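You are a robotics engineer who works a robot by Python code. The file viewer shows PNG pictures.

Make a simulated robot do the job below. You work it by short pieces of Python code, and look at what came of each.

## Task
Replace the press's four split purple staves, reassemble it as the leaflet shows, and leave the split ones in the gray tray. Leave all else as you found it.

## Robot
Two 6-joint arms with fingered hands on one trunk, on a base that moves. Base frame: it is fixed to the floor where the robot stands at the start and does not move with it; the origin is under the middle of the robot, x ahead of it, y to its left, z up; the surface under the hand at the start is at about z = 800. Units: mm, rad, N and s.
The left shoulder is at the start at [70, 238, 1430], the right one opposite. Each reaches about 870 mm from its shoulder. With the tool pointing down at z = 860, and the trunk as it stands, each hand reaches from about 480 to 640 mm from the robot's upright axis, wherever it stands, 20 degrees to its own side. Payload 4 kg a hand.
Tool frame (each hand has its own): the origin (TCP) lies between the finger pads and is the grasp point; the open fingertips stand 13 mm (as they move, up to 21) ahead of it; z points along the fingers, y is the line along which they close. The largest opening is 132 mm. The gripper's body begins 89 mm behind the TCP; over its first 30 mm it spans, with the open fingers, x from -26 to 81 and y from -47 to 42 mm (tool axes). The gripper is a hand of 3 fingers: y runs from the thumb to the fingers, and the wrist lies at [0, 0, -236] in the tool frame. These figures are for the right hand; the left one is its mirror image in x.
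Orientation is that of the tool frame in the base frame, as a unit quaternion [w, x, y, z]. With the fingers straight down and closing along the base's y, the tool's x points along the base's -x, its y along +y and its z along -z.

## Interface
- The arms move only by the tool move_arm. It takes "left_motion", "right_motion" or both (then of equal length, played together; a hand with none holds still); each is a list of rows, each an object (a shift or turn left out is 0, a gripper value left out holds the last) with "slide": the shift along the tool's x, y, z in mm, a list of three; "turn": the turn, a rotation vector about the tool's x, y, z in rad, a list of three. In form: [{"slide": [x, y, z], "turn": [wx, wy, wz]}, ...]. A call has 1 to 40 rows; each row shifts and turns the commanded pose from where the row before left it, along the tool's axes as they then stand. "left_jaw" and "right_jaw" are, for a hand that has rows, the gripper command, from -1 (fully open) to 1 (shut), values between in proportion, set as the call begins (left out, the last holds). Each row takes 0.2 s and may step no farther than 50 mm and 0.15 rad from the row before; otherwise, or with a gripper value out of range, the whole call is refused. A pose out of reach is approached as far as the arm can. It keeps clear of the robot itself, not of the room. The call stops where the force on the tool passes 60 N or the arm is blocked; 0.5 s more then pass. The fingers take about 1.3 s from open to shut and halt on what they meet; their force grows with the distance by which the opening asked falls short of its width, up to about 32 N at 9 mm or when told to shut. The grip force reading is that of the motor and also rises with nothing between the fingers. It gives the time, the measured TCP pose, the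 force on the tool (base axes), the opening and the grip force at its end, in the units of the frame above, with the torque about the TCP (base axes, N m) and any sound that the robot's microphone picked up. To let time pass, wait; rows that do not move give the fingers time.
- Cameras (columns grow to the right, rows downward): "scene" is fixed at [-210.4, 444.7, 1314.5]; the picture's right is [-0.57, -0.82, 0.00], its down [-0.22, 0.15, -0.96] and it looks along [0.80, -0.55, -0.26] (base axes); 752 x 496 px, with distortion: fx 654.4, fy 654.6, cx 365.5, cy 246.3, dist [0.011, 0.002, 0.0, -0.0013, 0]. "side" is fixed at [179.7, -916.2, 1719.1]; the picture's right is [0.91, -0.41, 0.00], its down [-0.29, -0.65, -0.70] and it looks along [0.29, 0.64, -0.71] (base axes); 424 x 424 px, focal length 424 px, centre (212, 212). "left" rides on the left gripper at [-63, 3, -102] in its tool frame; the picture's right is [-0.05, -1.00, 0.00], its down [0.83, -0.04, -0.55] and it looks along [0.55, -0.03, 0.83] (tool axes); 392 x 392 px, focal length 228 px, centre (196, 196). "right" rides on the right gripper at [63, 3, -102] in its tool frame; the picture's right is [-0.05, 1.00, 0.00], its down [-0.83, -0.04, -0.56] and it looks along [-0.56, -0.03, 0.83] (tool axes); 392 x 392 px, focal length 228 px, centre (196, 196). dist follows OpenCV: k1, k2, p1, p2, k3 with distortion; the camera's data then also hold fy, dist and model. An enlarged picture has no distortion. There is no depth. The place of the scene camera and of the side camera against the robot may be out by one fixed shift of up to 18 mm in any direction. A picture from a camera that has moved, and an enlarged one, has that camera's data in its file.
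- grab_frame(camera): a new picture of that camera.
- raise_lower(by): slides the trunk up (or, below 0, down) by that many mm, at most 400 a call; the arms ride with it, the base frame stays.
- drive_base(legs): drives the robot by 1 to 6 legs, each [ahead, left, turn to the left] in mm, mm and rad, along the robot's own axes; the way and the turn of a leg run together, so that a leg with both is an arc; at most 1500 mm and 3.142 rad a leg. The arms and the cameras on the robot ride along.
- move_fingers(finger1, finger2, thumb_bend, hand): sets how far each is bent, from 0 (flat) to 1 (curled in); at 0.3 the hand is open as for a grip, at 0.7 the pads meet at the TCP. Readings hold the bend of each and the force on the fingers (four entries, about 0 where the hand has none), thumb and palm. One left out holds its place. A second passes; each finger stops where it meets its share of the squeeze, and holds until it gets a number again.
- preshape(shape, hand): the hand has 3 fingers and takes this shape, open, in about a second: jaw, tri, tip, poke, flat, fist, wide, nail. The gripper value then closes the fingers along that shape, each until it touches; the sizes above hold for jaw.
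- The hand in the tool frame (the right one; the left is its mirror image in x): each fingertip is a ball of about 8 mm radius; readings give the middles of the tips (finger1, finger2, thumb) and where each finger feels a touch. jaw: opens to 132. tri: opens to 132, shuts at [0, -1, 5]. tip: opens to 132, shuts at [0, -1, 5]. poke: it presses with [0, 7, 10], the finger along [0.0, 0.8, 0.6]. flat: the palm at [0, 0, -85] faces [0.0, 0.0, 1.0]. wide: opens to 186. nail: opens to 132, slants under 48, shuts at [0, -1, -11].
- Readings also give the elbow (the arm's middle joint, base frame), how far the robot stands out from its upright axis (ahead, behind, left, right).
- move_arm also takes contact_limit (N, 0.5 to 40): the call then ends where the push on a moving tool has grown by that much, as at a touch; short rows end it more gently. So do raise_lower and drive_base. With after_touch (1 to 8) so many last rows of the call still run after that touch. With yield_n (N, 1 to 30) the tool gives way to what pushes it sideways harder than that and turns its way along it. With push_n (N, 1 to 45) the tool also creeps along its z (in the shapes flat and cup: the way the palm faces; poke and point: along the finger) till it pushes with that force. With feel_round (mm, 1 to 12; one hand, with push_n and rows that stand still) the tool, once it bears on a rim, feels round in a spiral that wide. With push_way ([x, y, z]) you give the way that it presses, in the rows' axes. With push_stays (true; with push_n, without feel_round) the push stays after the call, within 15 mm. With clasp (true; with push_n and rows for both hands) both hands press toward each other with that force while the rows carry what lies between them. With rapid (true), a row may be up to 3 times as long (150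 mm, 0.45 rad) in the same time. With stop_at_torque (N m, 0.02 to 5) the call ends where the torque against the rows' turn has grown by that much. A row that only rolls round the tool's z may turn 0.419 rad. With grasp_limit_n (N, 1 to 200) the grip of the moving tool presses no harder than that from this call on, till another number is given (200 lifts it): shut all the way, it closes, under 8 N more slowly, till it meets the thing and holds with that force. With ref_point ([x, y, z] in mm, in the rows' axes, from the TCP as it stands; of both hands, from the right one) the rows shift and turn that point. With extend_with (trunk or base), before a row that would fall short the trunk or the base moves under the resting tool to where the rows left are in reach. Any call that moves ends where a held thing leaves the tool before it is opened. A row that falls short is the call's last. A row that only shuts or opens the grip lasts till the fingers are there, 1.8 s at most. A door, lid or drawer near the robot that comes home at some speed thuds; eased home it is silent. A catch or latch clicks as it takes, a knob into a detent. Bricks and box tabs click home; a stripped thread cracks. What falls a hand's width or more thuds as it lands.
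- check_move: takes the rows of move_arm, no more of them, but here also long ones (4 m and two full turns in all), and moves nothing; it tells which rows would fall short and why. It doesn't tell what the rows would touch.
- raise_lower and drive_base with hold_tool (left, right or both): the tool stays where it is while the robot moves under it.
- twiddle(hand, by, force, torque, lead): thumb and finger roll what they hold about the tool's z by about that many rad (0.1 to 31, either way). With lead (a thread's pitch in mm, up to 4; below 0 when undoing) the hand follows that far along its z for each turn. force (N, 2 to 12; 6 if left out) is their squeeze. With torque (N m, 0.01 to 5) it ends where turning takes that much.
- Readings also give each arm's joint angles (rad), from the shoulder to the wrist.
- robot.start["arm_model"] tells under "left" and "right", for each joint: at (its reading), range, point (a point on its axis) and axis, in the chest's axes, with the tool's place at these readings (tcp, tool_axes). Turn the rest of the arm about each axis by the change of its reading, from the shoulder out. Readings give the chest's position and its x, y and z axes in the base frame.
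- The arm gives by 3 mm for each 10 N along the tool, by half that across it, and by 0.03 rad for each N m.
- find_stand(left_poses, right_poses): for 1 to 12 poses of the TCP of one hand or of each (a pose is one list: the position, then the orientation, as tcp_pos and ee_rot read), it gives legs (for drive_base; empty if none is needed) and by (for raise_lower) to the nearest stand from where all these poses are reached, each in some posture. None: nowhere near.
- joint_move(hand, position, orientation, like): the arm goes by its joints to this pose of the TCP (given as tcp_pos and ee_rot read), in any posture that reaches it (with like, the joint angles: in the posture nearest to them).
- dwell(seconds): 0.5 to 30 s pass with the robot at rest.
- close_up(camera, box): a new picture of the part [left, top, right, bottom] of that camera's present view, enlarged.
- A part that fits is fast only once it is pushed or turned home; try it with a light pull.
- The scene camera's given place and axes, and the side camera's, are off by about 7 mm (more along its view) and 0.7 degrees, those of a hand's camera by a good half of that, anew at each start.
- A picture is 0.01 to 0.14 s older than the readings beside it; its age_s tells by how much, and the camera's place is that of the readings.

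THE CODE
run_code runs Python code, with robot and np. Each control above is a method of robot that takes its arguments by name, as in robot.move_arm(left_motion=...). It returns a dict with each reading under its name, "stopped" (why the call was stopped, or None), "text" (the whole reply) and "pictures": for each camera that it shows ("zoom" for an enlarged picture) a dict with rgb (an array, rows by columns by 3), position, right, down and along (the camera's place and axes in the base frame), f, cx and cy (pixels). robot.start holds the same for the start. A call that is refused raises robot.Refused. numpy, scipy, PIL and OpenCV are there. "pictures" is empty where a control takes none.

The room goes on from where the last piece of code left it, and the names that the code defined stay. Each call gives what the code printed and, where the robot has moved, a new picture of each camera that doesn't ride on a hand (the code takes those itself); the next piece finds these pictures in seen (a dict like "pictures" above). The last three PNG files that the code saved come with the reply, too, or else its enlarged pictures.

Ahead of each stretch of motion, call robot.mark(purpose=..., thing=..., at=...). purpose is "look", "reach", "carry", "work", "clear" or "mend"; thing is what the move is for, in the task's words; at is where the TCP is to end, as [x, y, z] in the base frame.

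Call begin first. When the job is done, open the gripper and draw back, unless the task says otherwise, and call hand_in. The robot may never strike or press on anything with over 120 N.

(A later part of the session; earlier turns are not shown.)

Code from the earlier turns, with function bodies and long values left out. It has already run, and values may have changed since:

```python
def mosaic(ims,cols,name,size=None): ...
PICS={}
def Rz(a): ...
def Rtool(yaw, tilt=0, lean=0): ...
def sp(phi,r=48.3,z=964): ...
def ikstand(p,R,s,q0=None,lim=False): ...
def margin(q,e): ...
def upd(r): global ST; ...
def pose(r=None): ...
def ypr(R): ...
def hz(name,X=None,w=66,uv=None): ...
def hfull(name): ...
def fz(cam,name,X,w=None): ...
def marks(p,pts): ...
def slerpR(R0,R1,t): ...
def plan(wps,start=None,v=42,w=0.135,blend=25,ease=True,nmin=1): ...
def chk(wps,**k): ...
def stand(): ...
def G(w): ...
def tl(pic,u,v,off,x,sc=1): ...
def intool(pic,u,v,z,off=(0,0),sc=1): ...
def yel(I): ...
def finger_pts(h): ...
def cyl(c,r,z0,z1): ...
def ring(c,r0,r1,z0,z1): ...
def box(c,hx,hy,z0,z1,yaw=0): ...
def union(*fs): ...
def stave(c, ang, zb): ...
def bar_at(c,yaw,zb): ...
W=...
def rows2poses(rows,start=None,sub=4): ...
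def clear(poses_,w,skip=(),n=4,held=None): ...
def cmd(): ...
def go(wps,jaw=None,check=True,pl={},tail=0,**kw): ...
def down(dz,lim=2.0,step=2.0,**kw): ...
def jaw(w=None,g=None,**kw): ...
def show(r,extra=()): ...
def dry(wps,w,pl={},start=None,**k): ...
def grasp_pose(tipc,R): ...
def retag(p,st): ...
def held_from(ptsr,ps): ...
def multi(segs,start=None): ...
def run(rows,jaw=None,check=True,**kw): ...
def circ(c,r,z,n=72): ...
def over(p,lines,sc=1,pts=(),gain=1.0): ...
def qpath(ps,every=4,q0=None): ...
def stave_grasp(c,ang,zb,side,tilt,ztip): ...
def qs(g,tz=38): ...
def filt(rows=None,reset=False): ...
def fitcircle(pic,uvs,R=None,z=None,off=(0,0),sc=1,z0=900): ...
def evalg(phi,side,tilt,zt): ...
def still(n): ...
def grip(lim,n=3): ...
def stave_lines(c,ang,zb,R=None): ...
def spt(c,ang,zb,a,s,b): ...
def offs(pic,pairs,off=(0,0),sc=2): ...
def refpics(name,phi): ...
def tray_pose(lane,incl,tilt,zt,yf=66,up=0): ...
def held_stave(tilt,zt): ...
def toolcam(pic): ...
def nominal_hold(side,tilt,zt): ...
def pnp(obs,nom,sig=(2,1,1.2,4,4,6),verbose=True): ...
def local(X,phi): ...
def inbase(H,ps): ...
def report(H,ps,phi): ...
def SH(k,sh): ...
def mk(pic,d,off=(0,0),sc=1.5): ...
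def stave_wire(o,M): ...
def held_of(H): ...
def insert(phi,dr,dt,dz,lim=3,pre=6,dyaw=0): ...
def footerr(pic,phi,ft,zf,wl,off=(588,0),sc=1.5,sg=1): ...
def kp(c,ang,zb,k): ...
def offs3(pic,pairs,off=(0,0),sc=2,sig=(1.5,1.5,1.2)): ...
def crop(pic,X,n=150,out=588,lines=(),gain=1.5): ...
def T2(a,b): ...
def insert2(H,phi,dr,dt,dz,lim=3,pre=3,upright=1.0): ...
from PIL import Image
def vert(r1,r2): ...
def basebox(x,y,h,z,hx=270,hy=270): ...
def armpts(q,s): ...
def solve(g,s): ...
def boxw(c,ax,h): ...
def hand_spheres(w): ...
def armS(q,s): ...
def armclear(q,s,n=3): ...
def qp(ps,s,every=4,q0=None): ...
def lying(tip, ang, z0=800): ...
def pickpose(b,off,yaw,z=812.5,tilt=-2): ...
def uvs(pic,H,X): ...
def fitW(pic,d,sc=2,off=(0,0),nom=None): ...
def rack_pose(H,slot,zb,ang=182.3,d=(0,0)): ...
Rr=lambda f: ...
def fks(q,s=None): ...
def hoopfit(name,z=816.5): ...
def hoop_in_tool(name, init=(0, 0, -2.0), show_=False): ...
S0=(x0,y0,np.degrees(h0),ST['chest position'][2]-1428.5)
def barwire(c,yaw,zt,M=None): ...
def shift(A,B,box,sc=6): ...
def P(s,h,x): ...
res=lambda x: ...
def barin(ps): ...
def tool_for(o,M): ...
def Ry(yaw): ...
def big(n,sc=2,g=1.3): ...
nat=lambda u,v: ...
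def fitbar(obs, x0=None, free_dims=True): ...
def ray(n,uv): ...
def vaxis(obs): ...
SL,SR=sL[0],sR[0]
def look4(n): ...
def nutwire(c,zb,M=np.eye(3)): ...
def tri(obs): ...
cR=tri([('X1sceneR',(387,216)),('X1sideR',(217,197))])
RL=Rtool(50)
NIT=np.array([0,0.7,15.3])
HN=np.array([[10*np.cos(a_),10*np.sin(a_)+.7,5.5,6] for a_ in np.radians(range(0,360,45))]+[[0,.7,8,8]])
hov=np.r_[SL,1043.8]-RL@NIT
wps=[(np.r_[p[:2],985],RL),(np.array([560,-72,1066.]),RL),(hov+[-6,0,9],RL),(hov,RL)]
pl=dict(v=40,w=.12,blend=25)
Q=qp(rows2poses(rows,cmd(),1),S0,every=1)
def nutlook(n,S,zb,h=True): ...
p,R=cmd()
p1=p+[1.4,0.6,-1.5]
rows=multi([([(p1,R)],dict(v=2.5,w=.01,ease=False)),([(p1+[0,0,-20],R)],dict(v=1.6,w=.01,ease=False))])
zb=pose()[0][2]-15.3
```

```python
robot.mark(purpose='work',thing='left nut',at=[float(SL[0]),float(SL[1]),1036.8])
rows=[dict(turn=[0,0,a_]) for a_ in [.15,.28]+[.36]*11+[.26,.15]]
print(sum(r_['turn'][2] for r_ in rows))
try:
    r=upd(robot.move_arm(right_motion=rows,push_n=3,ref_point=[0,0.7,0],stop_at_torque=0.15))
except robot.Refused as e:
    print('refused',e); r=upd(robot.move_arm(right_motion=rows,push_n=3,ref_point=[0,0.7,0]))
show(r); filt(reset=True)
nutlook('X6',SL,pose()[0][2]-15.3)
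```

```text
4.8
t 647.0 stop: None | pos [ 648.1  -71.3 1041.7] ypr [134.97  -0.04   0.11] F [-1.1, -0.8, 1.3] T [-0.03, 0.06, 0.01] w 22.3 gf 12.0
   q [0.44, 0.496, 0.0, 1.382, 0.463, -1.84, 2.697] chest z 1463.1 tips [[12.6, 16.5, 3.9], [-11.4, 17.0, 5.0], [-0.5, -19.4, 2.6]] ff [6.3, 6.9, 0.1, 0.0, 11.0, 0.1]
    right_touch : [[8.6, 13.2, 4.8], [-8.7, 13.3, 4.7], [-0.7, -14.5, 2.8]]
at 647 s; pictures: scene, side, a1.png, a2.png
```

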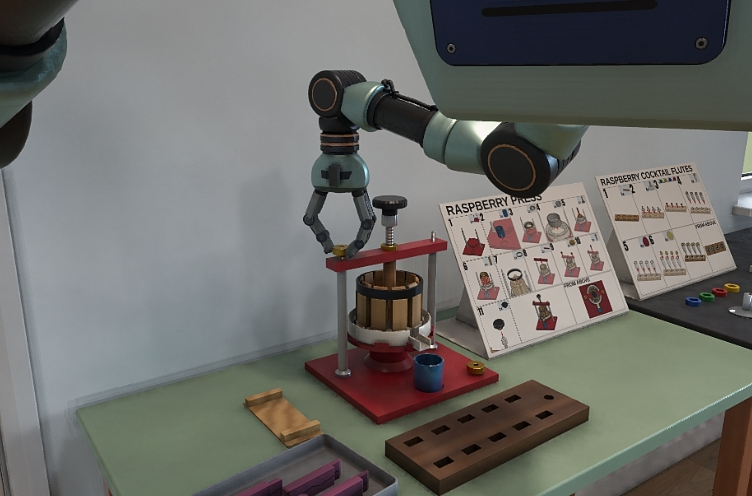

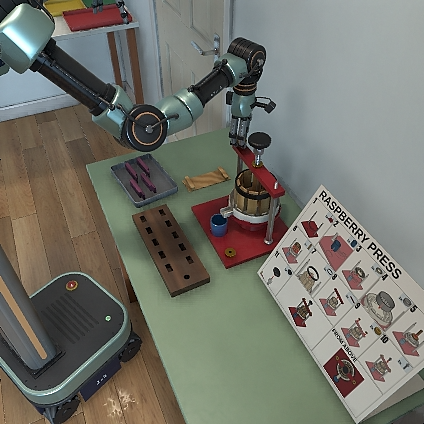

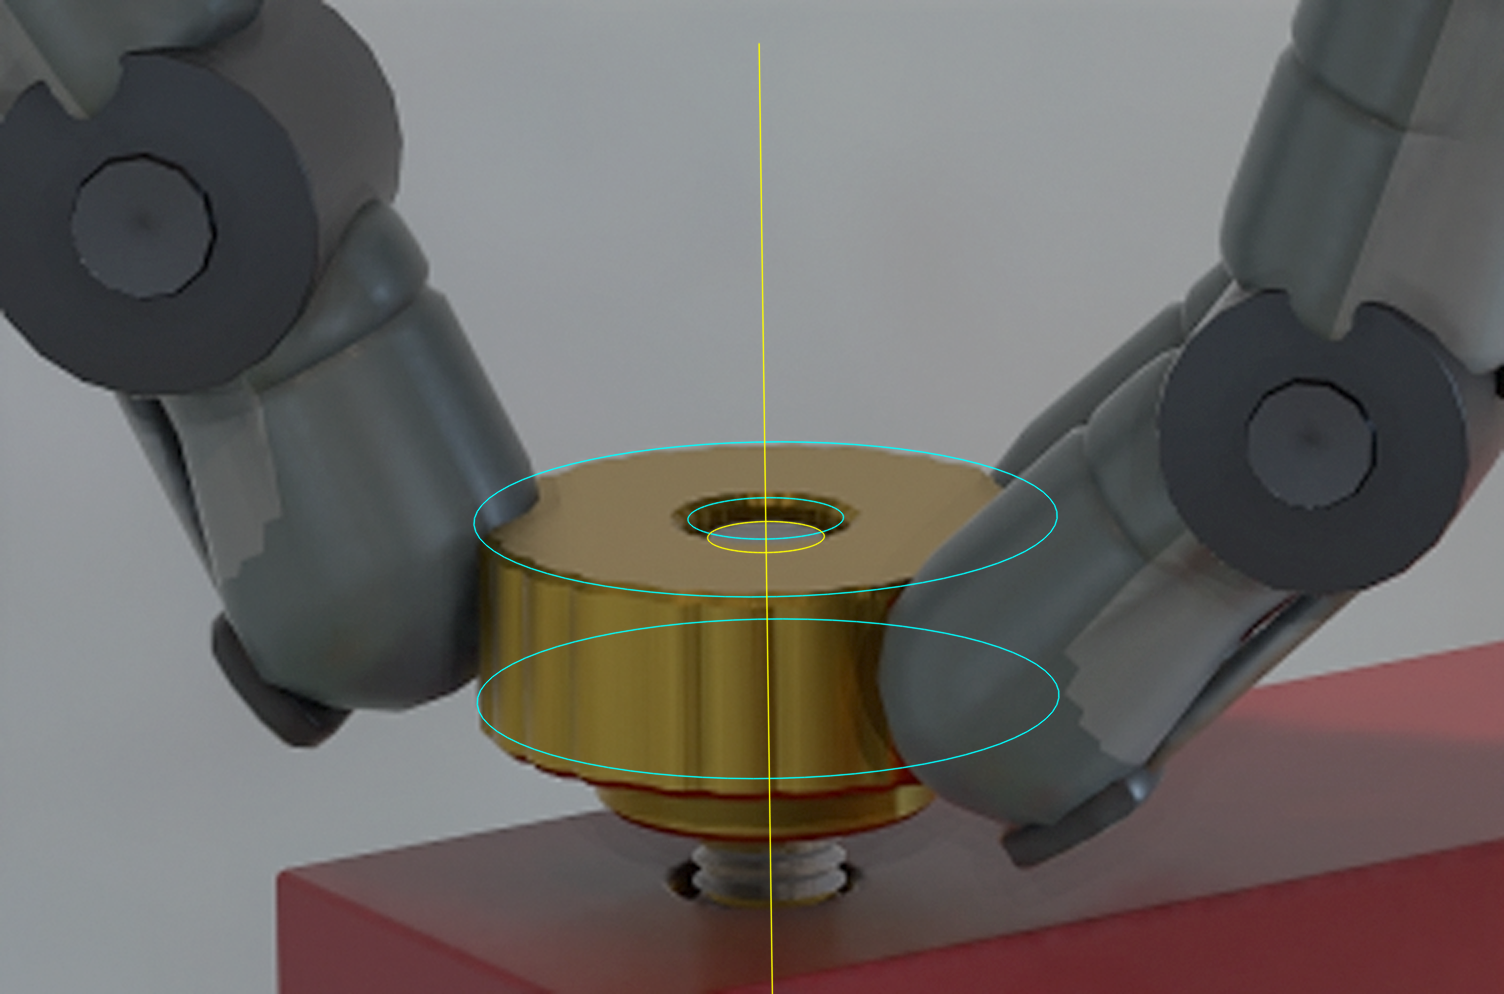

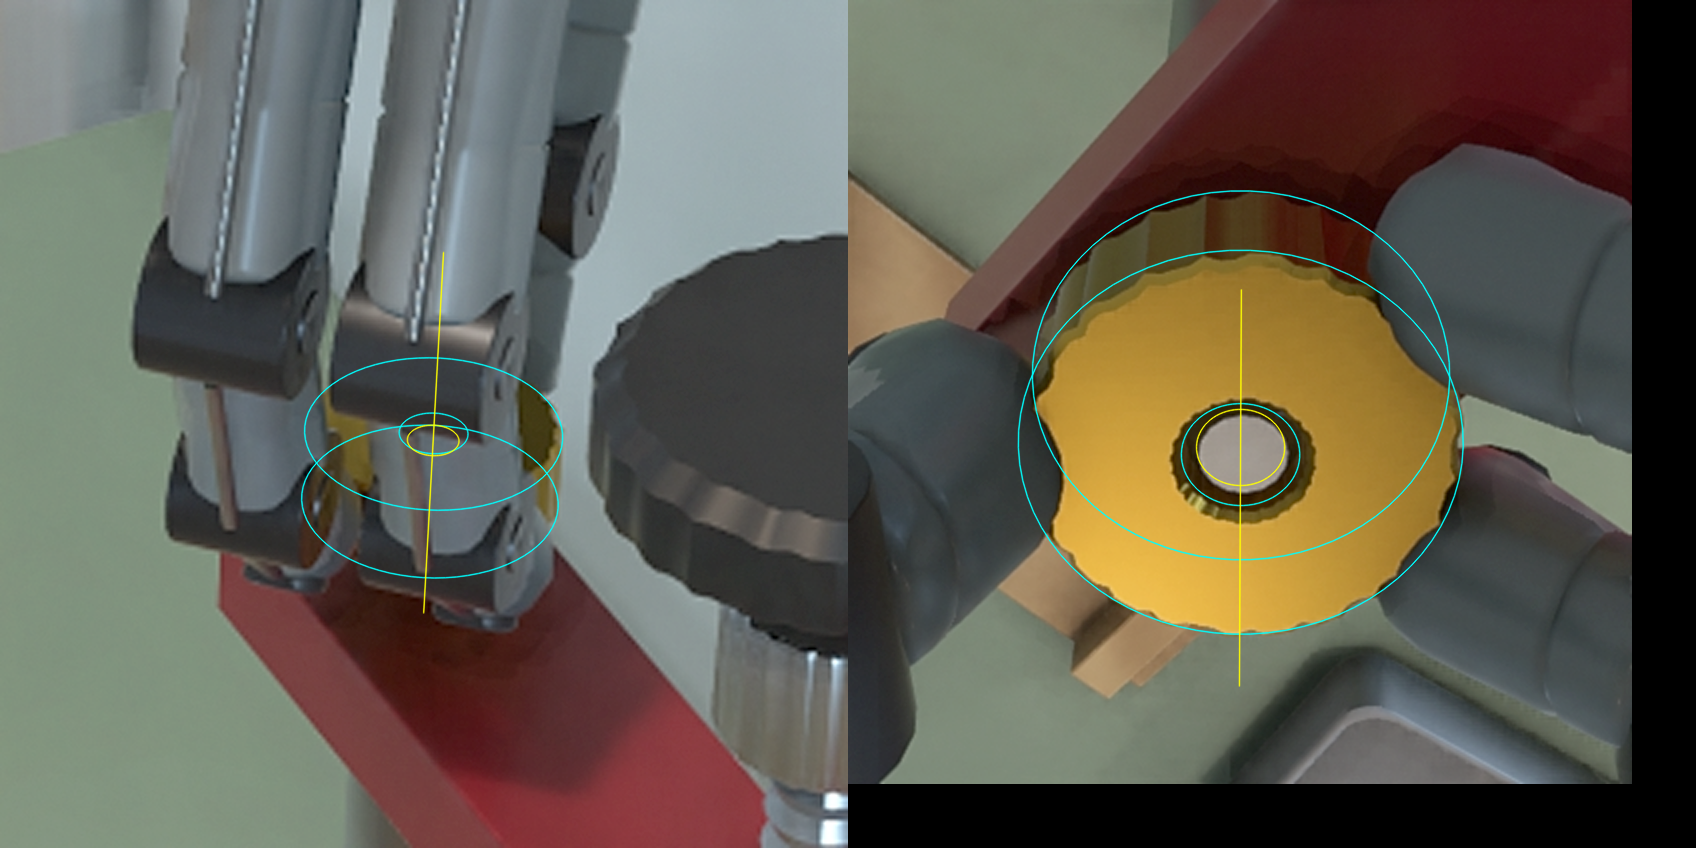

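```python
REF=[0,0.7,0]
def spin(total,vmax=0.41,feed=0.0):
    n=int(np.ceil(abs(total)/vmax+0.8)); w=np.ones(n); w[0]=.6; w[-1]=.6
    if n<3: w=np.ones(n)
    a=w/w.sum()*total
    return [dict(turn=[0,0,float(x_)],slide=[0,0,float(feed*x_/2/np.pi)]) for x_ in a]
def back(ang):
    r=upd(robot.move_arm(right_motion=still(1)+spin(-ang),right_jaw=G(33),ref_point=REF)); return r
def fwd(ang,lim=14,tq=0.12,vmax=0.41):
    r=upd(robot.move_arm(right_motion=still(1),right_jaw=1,grasp_limit_n=lim))
    g=(r['right_grip_width'],r['right_finger_force'])
    r=upd(robot.move_arm(right_motion=spin(ang,vmax,1.25),ref_point=REF,stop_at_torque=tq)); return r,g
def brief(r): print(r['clock'],r['stopped'],r['right_tcp_pos'],'q7',r['right_joint angles'][6],'F',r['right_ft_force'],'T',r['right_ft_torque'],'w',r['right_grip_width'],r['right_finger_force'],[ (k,r[k]) for k in r if 'sound' in k or 'heard' in k])
robot.mark(purpose='work',thing='left nut',at=[float(SL[0]),float(SL[1]),1036.8])
for i in range(2):
    r=back(5.45); brief(r)
    if r['stopped']: break
    r,g=fwd(5.45); print(g); brief(r)
    if r['stopped']: break
filt(reset=True)
nutlook('X7',SL,pose()[0][2]-15.3)
```

```text
651.2 None [651.2, -71.9, 1040.4] q7 -2.756 F [0.9, 0.2, -0.2] T [-0.03, 0.0, -0.01] w 34.5 0.0 []
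(25.0, 9.6)
655.8 None [649.9, -72.3, 1040.3] q7 2.7 F [0.3, 0.6, 0.1] T [0.01, 0.01, 0.02] w 20.8 13.3 []
660.2 None [650.0, -72.2, 1040.4] q7 -2.759 F [0.0, 0.2, 0.1] T [-0.02, -0.01, 0.02] w 31.8 0.0 []
(21.0, 13.7)
664.9 None [649.9, -70.8, 1037.9] q7 2.698 F [-2.4, 1.3, 0.6] T [-0.05, 0.01, 0.04] w 20.7 13.8 []
at 665 s; pictures: scene, side, a1.png, a2.png
```

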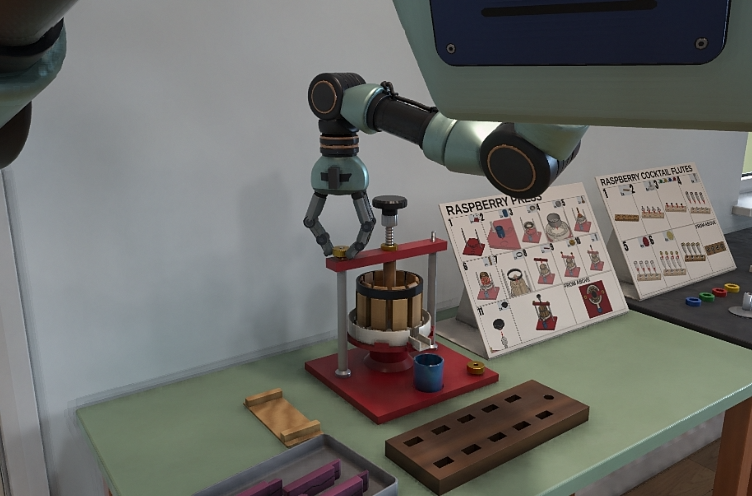

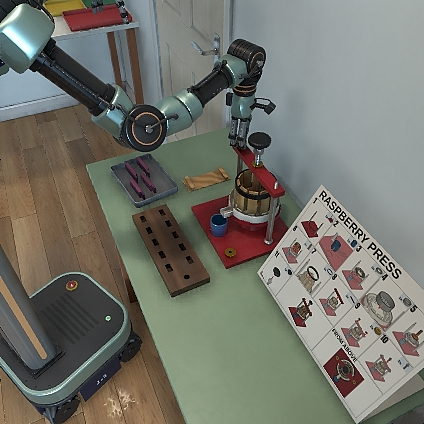

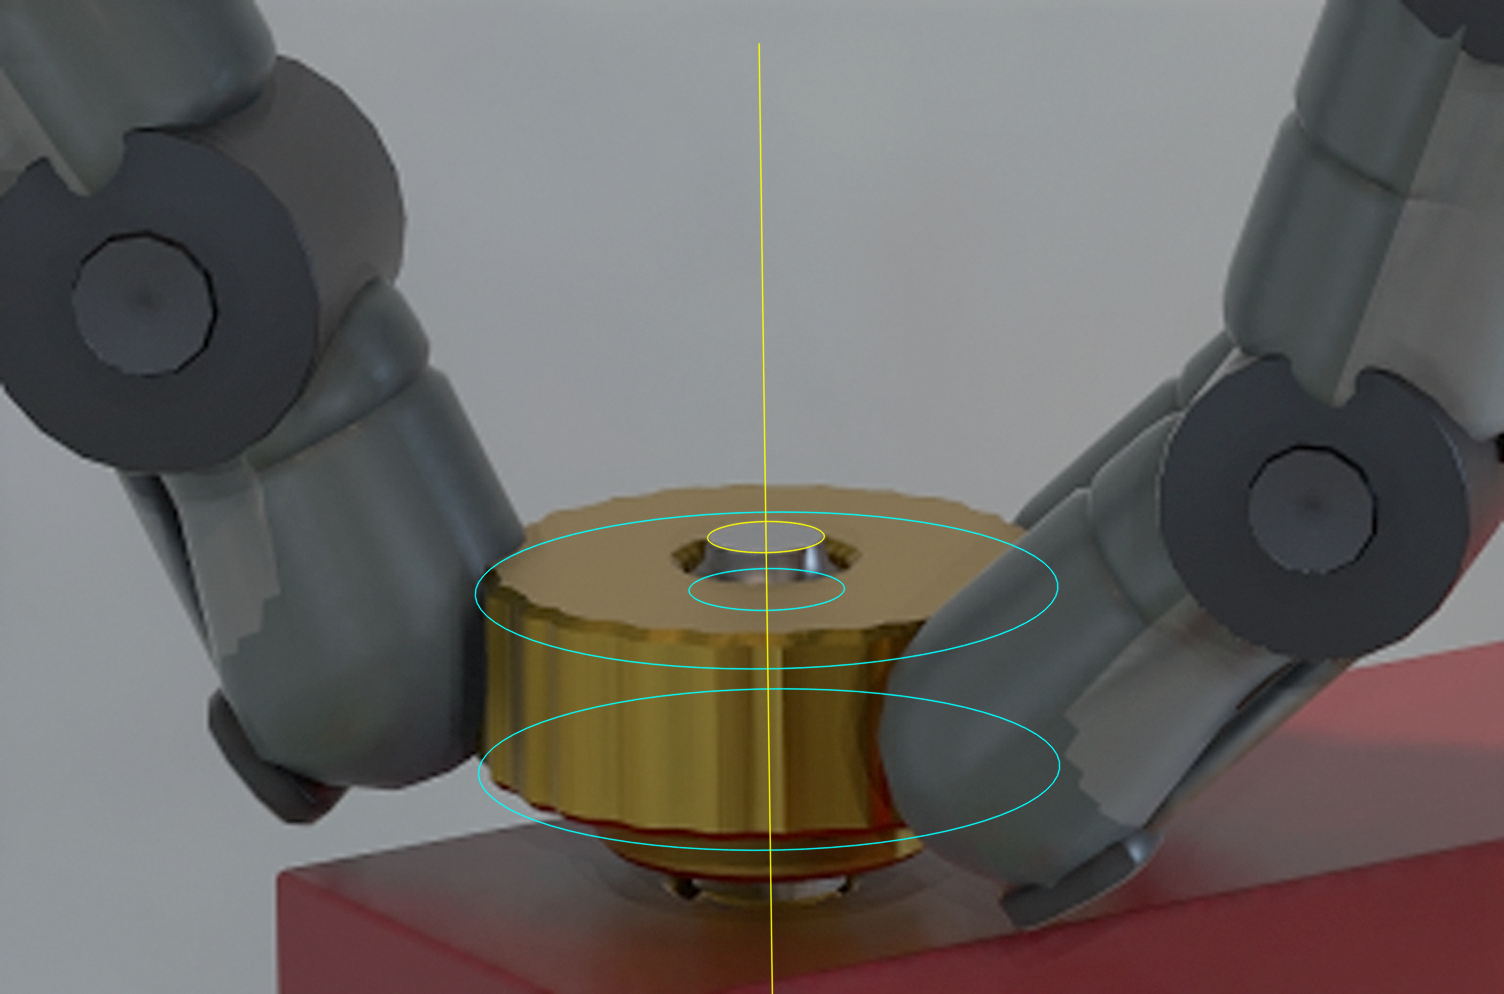

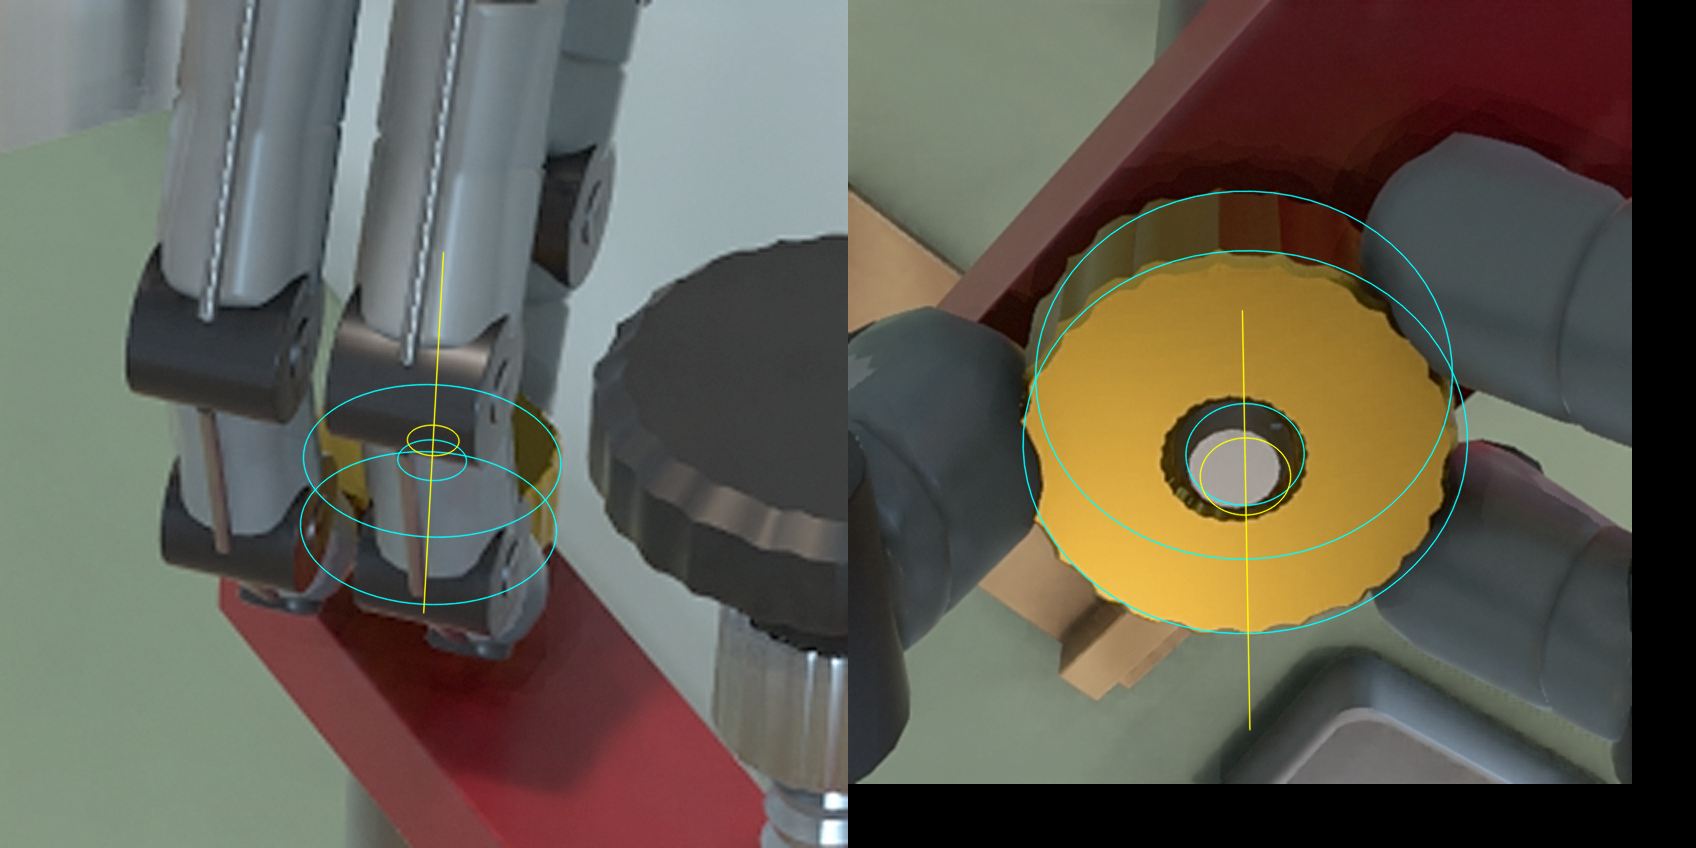

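```python
def back(ang,shift=(0,0,0)):
    R=pose()[1]
    first=[dict(slide=list(map(float,R.T@np.array(shift,float))))]
    r=upd(robot.move_arm(right_motion=first+spin(-ang),right_jaw=G(33),ref_point=REF)); return r
robot.mark(purpose='work',thing='left nut',at=[float(SL[0]),float(SL[1]),1037])
for i in range(2):
    r=back(5.45,(-0.4,0.1,1.0) if i==0 else (0,0,0.6)); brief(r)
    if r['stopped']: break
    r,g=fwd(5.45); print(g); brief(r)
    if r['stopped']: break
filt(reset=True)
nutlook('X8',SL,1022.1)
```

```text
668.5 None [648.8, -72.4, 1038.5] q7 -2.754 F [0.5, -0.5, 0.5] T [-0.01, 0.03, 0.02] w 32.0 0.0 []
(20.6, 14.1)
673.2 None [649.5, -71.5, 1035.5] q7 2.691 F [-0.3, 0.6, 0.6] T [-0.01, 0.04, 0.0] w 20.2 14.0 []
677.7 None [650.2, -72.2, 1038.5] q7 -2.758 F [-0.7, -0.3, 0.5] T [-0.01, 0.05, 0.01] w 31.2 0.1 []
(22.0, 13.8)
682.4 stopped in row 15 (right hand): the torque grew by the amount asked; the commanded pose is now the measured one [650.1, -72.0, 1036.5] q7 2.608 F [1.8, -0.7, 0.2] T [0.02, 0.0, 0.03] w 21.8 14.4 []
at 682 s; pictures: scene, side, a1.png, a2.png
```

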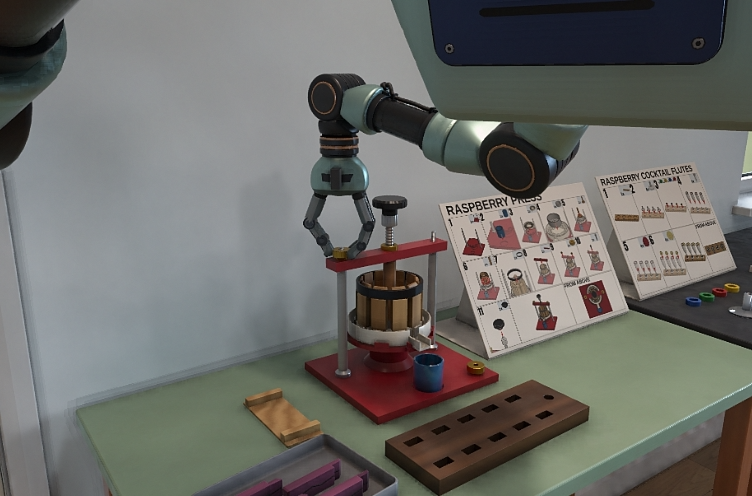

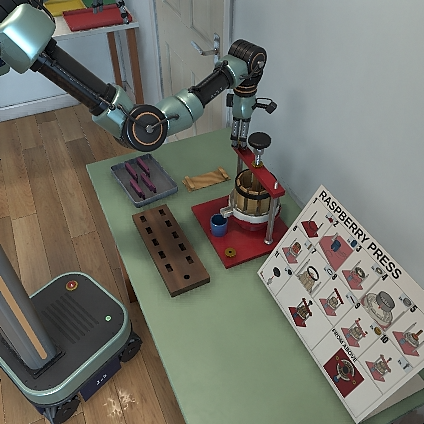

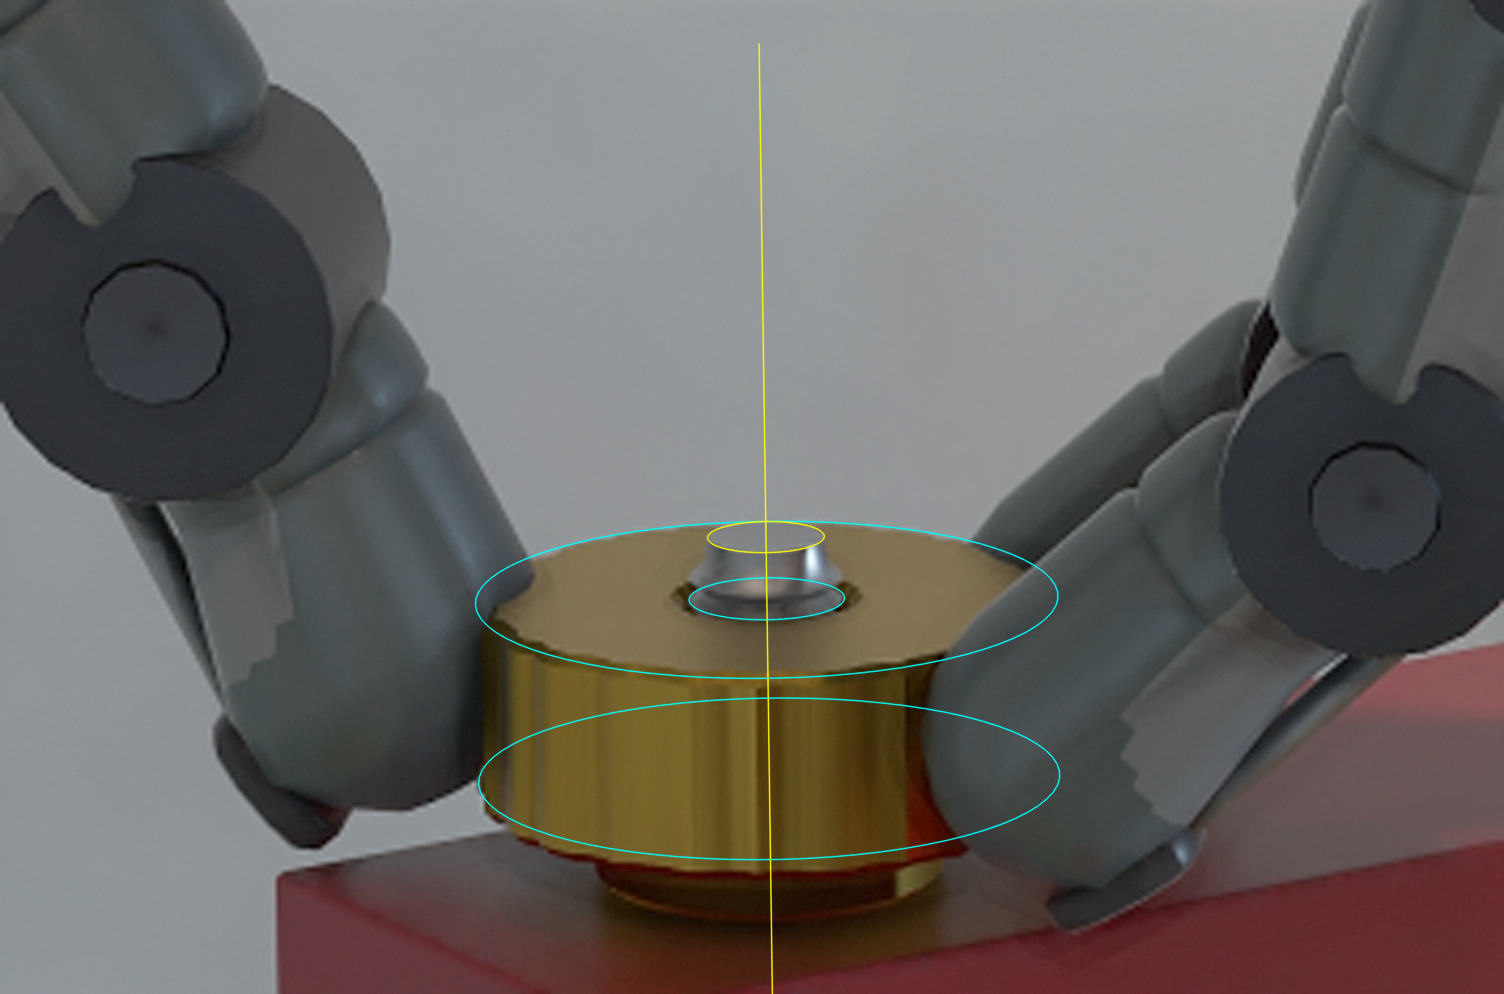

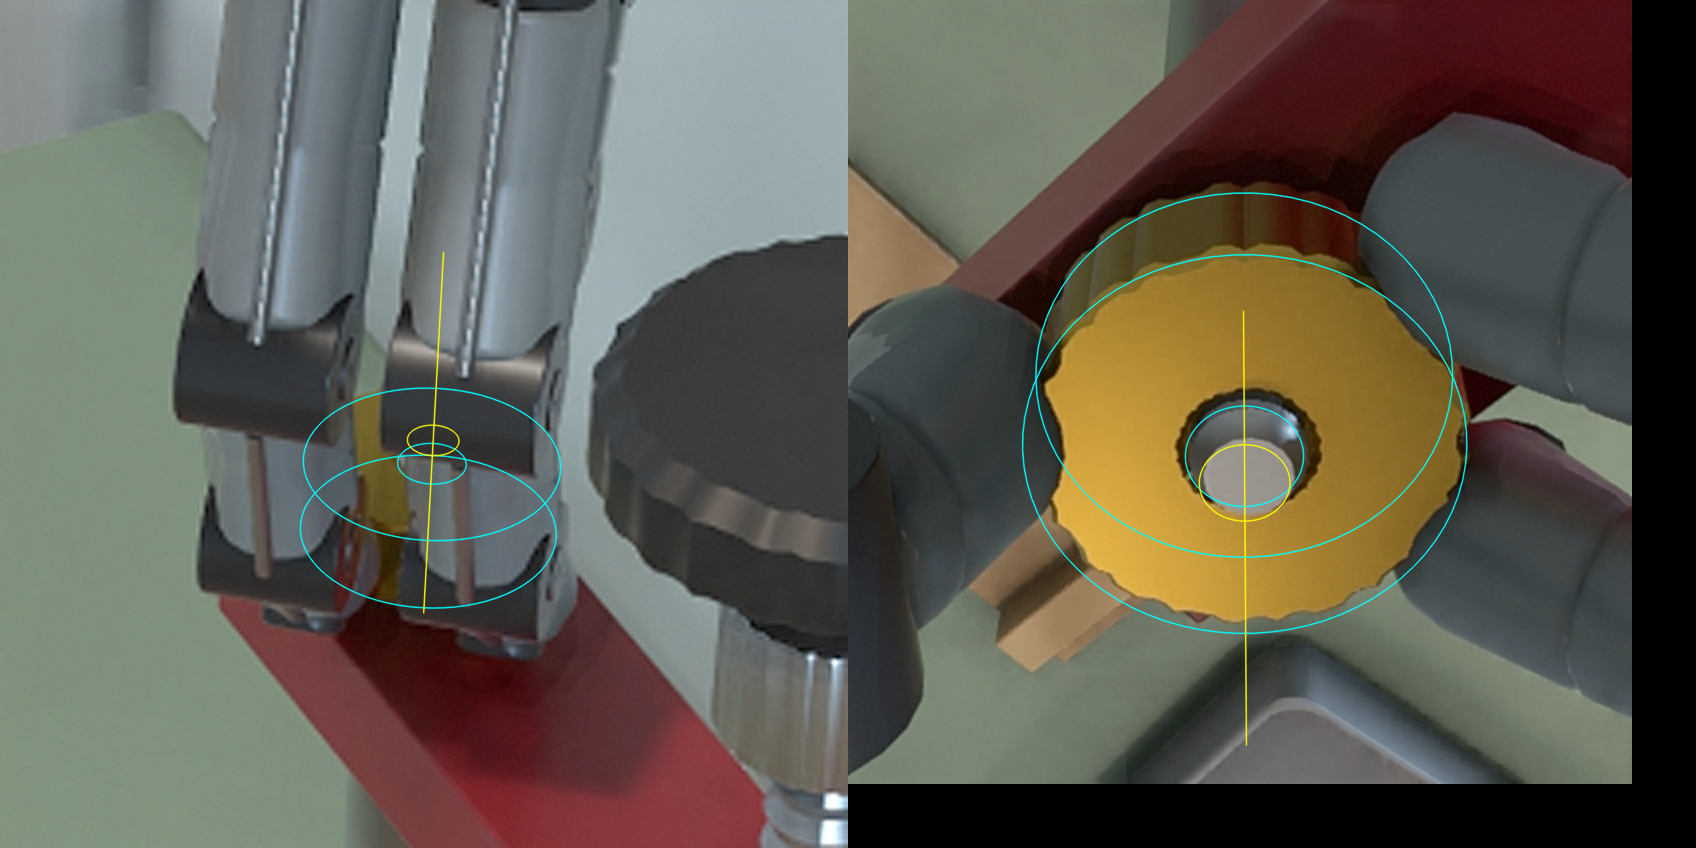

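```python
robot.mark(purpose='work',thing='left nut',at=[float(SL[0]),float(SL[1]),1037])
r=back(3.7,(-0.3,0,0.4)); brief(r)
r=upd(robot.move_arm(right_motion=still(1),right_jaw=1,grasp_limit_n=26)); brief(r)
h0=hz('X9a',np.r_[SL,1030],w=100); q0=r['right_joint angles'][6]
r=upd(robot.move_arm(right_motion=[dict(turn=[0,0,0.06])]*40,ref_point=REF,stop_at_torque=0.35)); brief(r); print('turned',r['right_joint angles'][6]-q0); print(r['text'][:200])
filt(reset=True)
nutlook('X9',SL,1021.6)
mosaic([h0,PICS['X9h']],2,'a3.png',size=(700,700))
```

```text
685.7 None [649.7, -71.3, 1037.9] q7 -1.093 F [-0.1, -0.1, -0.5] T [0.01, -0.01, -0.03] w 32.3 0.1 []
686.8 None [649.8, -71.4, 1038.5] q7 -1.089 F [0.1, 0.8, 0.6] T [0.0, 0.0, 0.0] w 21.4 20.7 []
689.7 stopped in row 7 (right hand): the torque grew by the amount asked; the commanded pose is now the measured one [649.2, -71.4, 1036.5] q7 -0.747 F [-1.4, 1.0, 0.7] T [0.03, 0.0, 0.26] w 20.7 26.3 []
turned 0.34199999999999997
clock: 689.7
left_tcp_pos: [482.4, 589.3, 1174.8]
left_ee_rot: [-0.001, -0.216, 0.976, 0.0]
left_ft_force: [-0.1, 0.6, -0.1]
left_ft_torque: [0.01, 0.01, 0.01]
left_grip_width: 132.2
left_finger_force
at 690 s; pictures: scene, side, a1.png, a2.png, a3.png
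```

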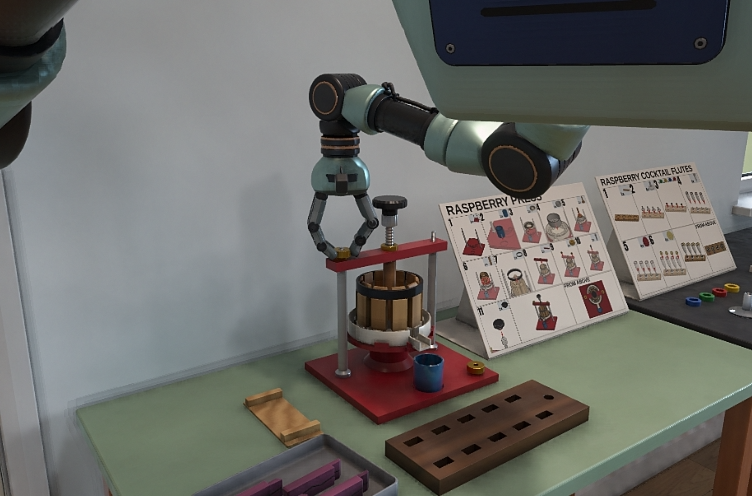

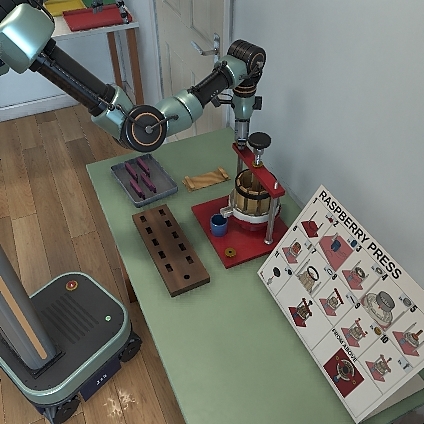

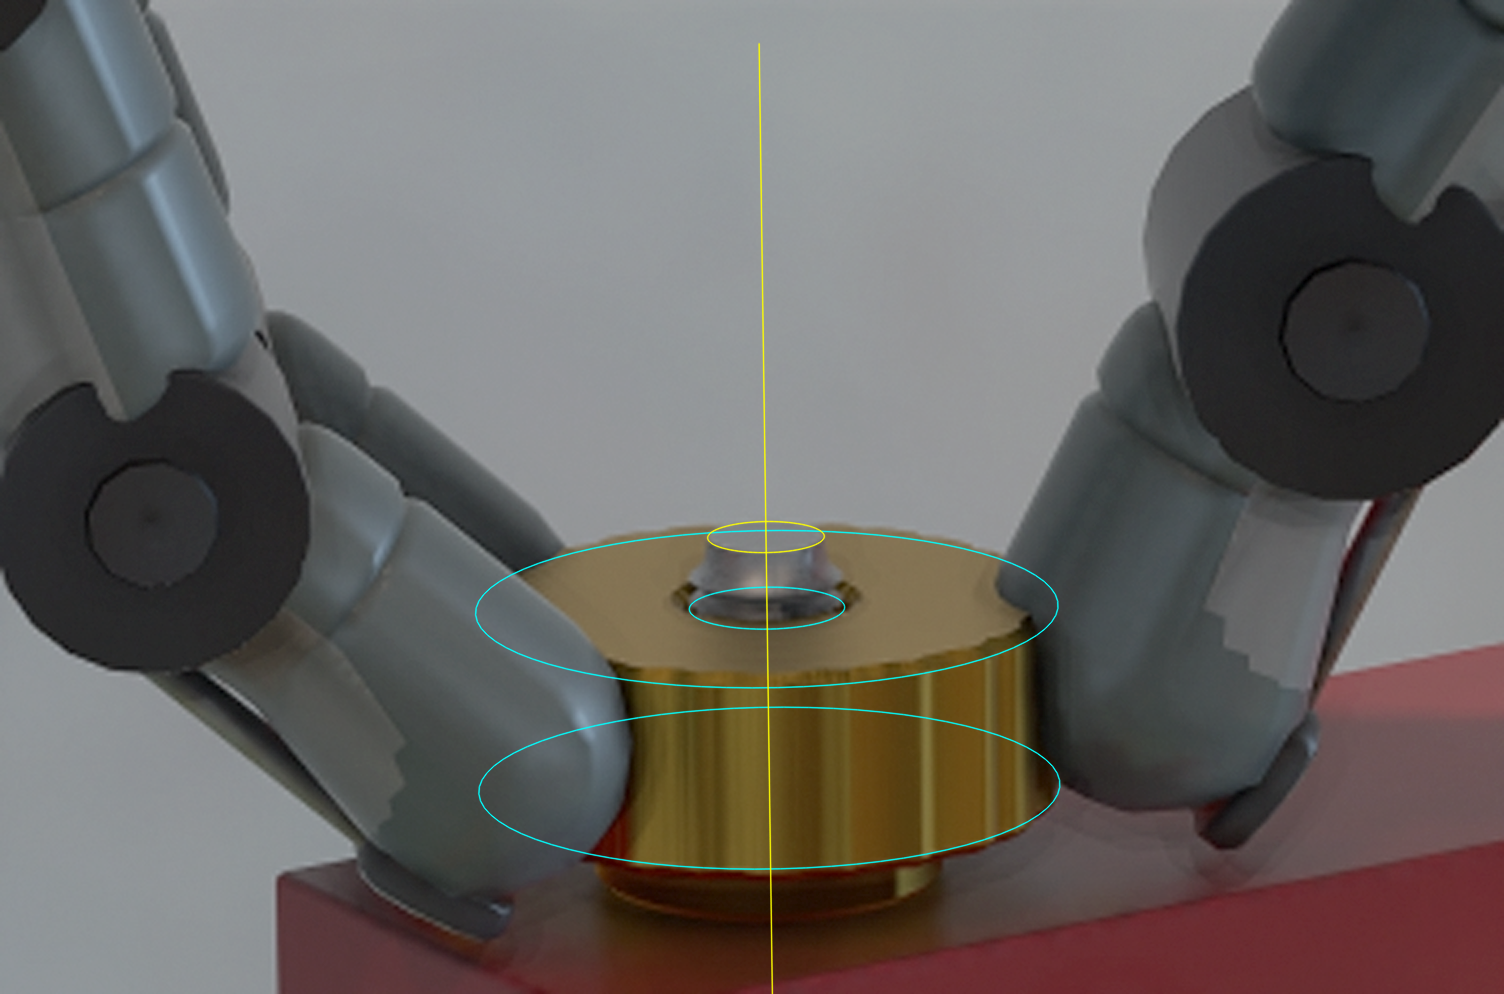

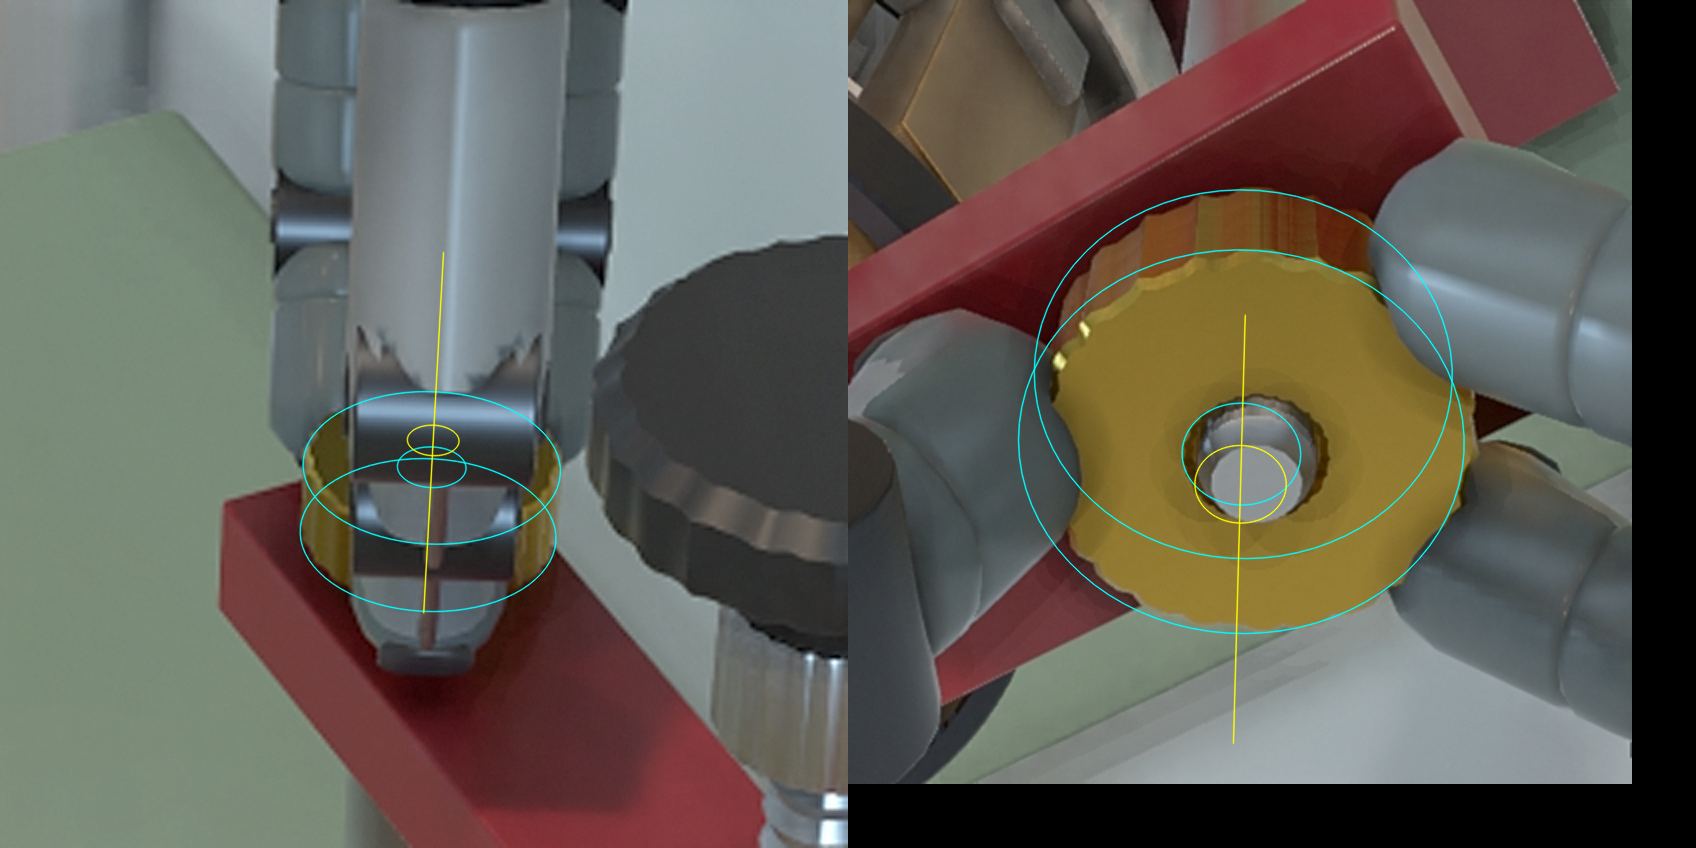

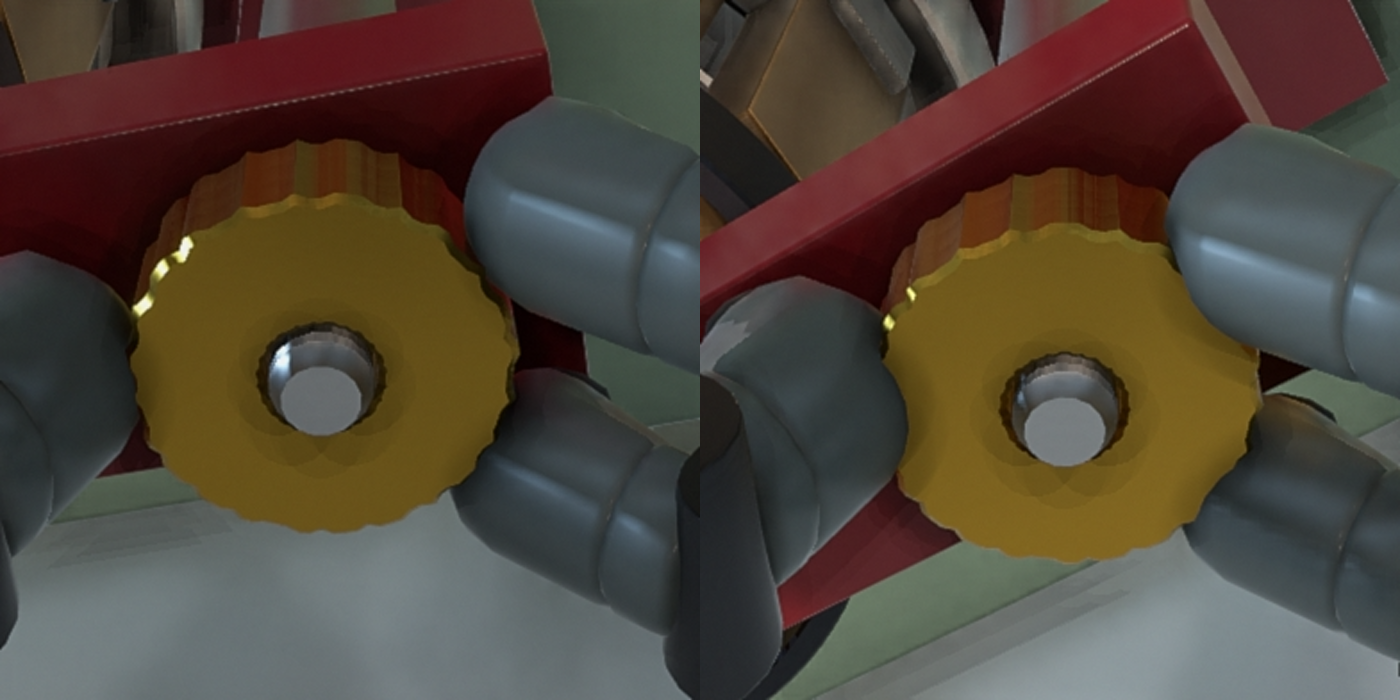

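```python
robot.mark(purpose='work',thing='left nut',at=[float(SL[0]),float(SL[1]),1038.5])
r=upd(robot.move_arm(right_motion=[dict(slide=[0,0,-1.0])]*2+still(2))); brief(r); print(r.get('right_mean force')); filt(reset=True)
s=fz('scene','Y0s',np.r_[SL,1042],w=48)
W['nutL']=cyl(SL,15,1021,1037)
p,R=cmd(); RR=Rtool(10)
nr=np.r_[cR[:2],832.2]-RR[:,1]*0.9
wps=[(p+[0,0,26],R),(np.array([570,-110,1055.]),Rtool(-15)),(np.array([535,-225,960.]),Rtool(5)),(nr+[0,0,70],RR),(nr+[0,0,30],RR)]
pl=dict(v=42,w=.135,blend=22)
rows=dry(wps,42,pl,n=6)
print(clear(rows2poses(rows,cmd())[5:],42,n=6))
print(qp(rows2poses(rows,cmd(),1),S0,every=1))
print(clear([(nr,RR)],42,n=5))
print(qp([(np.r_[SR,1062],Rtool(y_)) for y_ in (10,30,50)],S0,every=1))
print([k for k in PICS if k[0] in 'NM'])
mosaic([PICS['X9s'],s],2,'a3.png')
```

```text
690.5 None [649.3, -71.4, 1036.9] q7 -0.744 F [-0.6, 1.3, -2.2] T [0.03, 0.03, 0.29] w 20.6 26.5 []
[-1.05, 1.04, -2.43]
11 rows [(2.8, 'bar', 'thtip', 0), (4.8, 'nutL', 'thtip', 0), (7.7, 'postL', 'f2tip', 7), (11.5, '_hw', 'th', 5), (21.1, 'nutR', 'thtip', 44), (23.6, 'pan', 'f2', 44)]
[(7.3, 'nutL', 'f2tip', 1), (7.7, 'postL', 'f2tip', 2), (11.5, '_hw', 'th', 0), (12.0, 'bar', 'th', 0), (21.1, 'nutR', 'thtip', 39), (23.6, 'pan', 'f2', 39)]
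[[ 649.3   -71.4  1036.9     0.46    0.49    0.      1.33    0.46   -1.82   -0.76    0.    120.9 ]
 [ 646.04  -72.99 1054.67    0.46    0.51    0.      1.38    0.48   -1.86   -0.75    0.    132.8 ]
 [ 618.23  -86.52 1059.8     0.35    0.59    0.      1.53    0.58   -1.89   -0.76    0.    141.  ]
 [ 583.79 -103.71 1055.98    0.2     0.69    0.      1.68    0.71   -1.85   -0.76    0.    147.1 ]
 [ 563.88 -130.11 1038.39    0.06    0.8     0.      1.72    0.82   -1.74   -0.82    0.    131.7 ]
 [ 555.04 -159.15 1014.39   -0.04    0.88    0.      1.69    0.88   -1.61   -0.93    0.    111.7 ]
 [ 546.2  -188.2   990.4    -0.14    0.94    0.      1.65    0.93   -1.48   -1.05    0.     98.1 ]
 [ 537.58 -216.96  966.     -0.21    0.98    0.      1.59    0.97   -1.37   -1.18    0.     92.1 ]
 [ 532.47 -240.72  936.03   -0.23    0.95    0.      1.49    0.97   -1.3    -1.32    0.     84.2 ]
 [ 529.46 -259.44  902.47   -0.21    0.89    0.      1.37    0.93   -1.24   -1.47    0.     78.1 ]
 [ 528.9  -262.89  875.74   -0.16    0.81    0.      1.26    0.88   -1.21   -1.55    0.     74.  ]
 [ 528.9  -262.89  862.2    -0.13    0.78    0.      1.21    0.85   -1.2    -1.58    0.     73.1 ]]
[(1.7, 'redbase', 'f1tip', 0), (6.6, 'nutR', 'thtip', 0), (15.7, 'cup', 'f2', 0), (18.9, 'table', 'f1tip', 0), (19.9, 'pan', 'f2', 0)]
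[[ 648.17 -262.71 1062.      0.29    0.95    0.      1.21    0.89   -1.65   -1.6     0.    141.2 ]
 [ 648.17 -262.71 1062.      0.29    0.95    0.      1.21    0.89   -1.65   -1.95    0.    141.2 ]
 [ 648.17 -262.71 1062.      0.29    0.95    0.      1.21    0.89   -1.65   -2.3     0.    141.3 ]]
['N1', 'N1a', 'N1s', 'N1d', 'N1b', 'N1c', 'N1e', 'N1f', 'N2', 'N2a', 'N2s', 'N3a', 'N3s', 'N4a', 'N4s', 'N5a', 'N5s', 'N6a', 'N6s', 'M1a', 'M1b', 'M1s', 'M2a', 'M2s', 'M3a', 'M3s', 'N126', 'N126f', 'N126t', 'N126s', 'N126d', 'N54', 'N54f', 'N54t', 'N54s', 'N54d', 'N198', 'N198f', 'N198t', 'N198s', 'N198d', 'N198dc', 'N198sc', 'N270', 'N270f', 'N270t', 'N270s', 'N270d', 'N270dc', 'N270sc']
at 691 s; pictures: scene, side, a3.png
```

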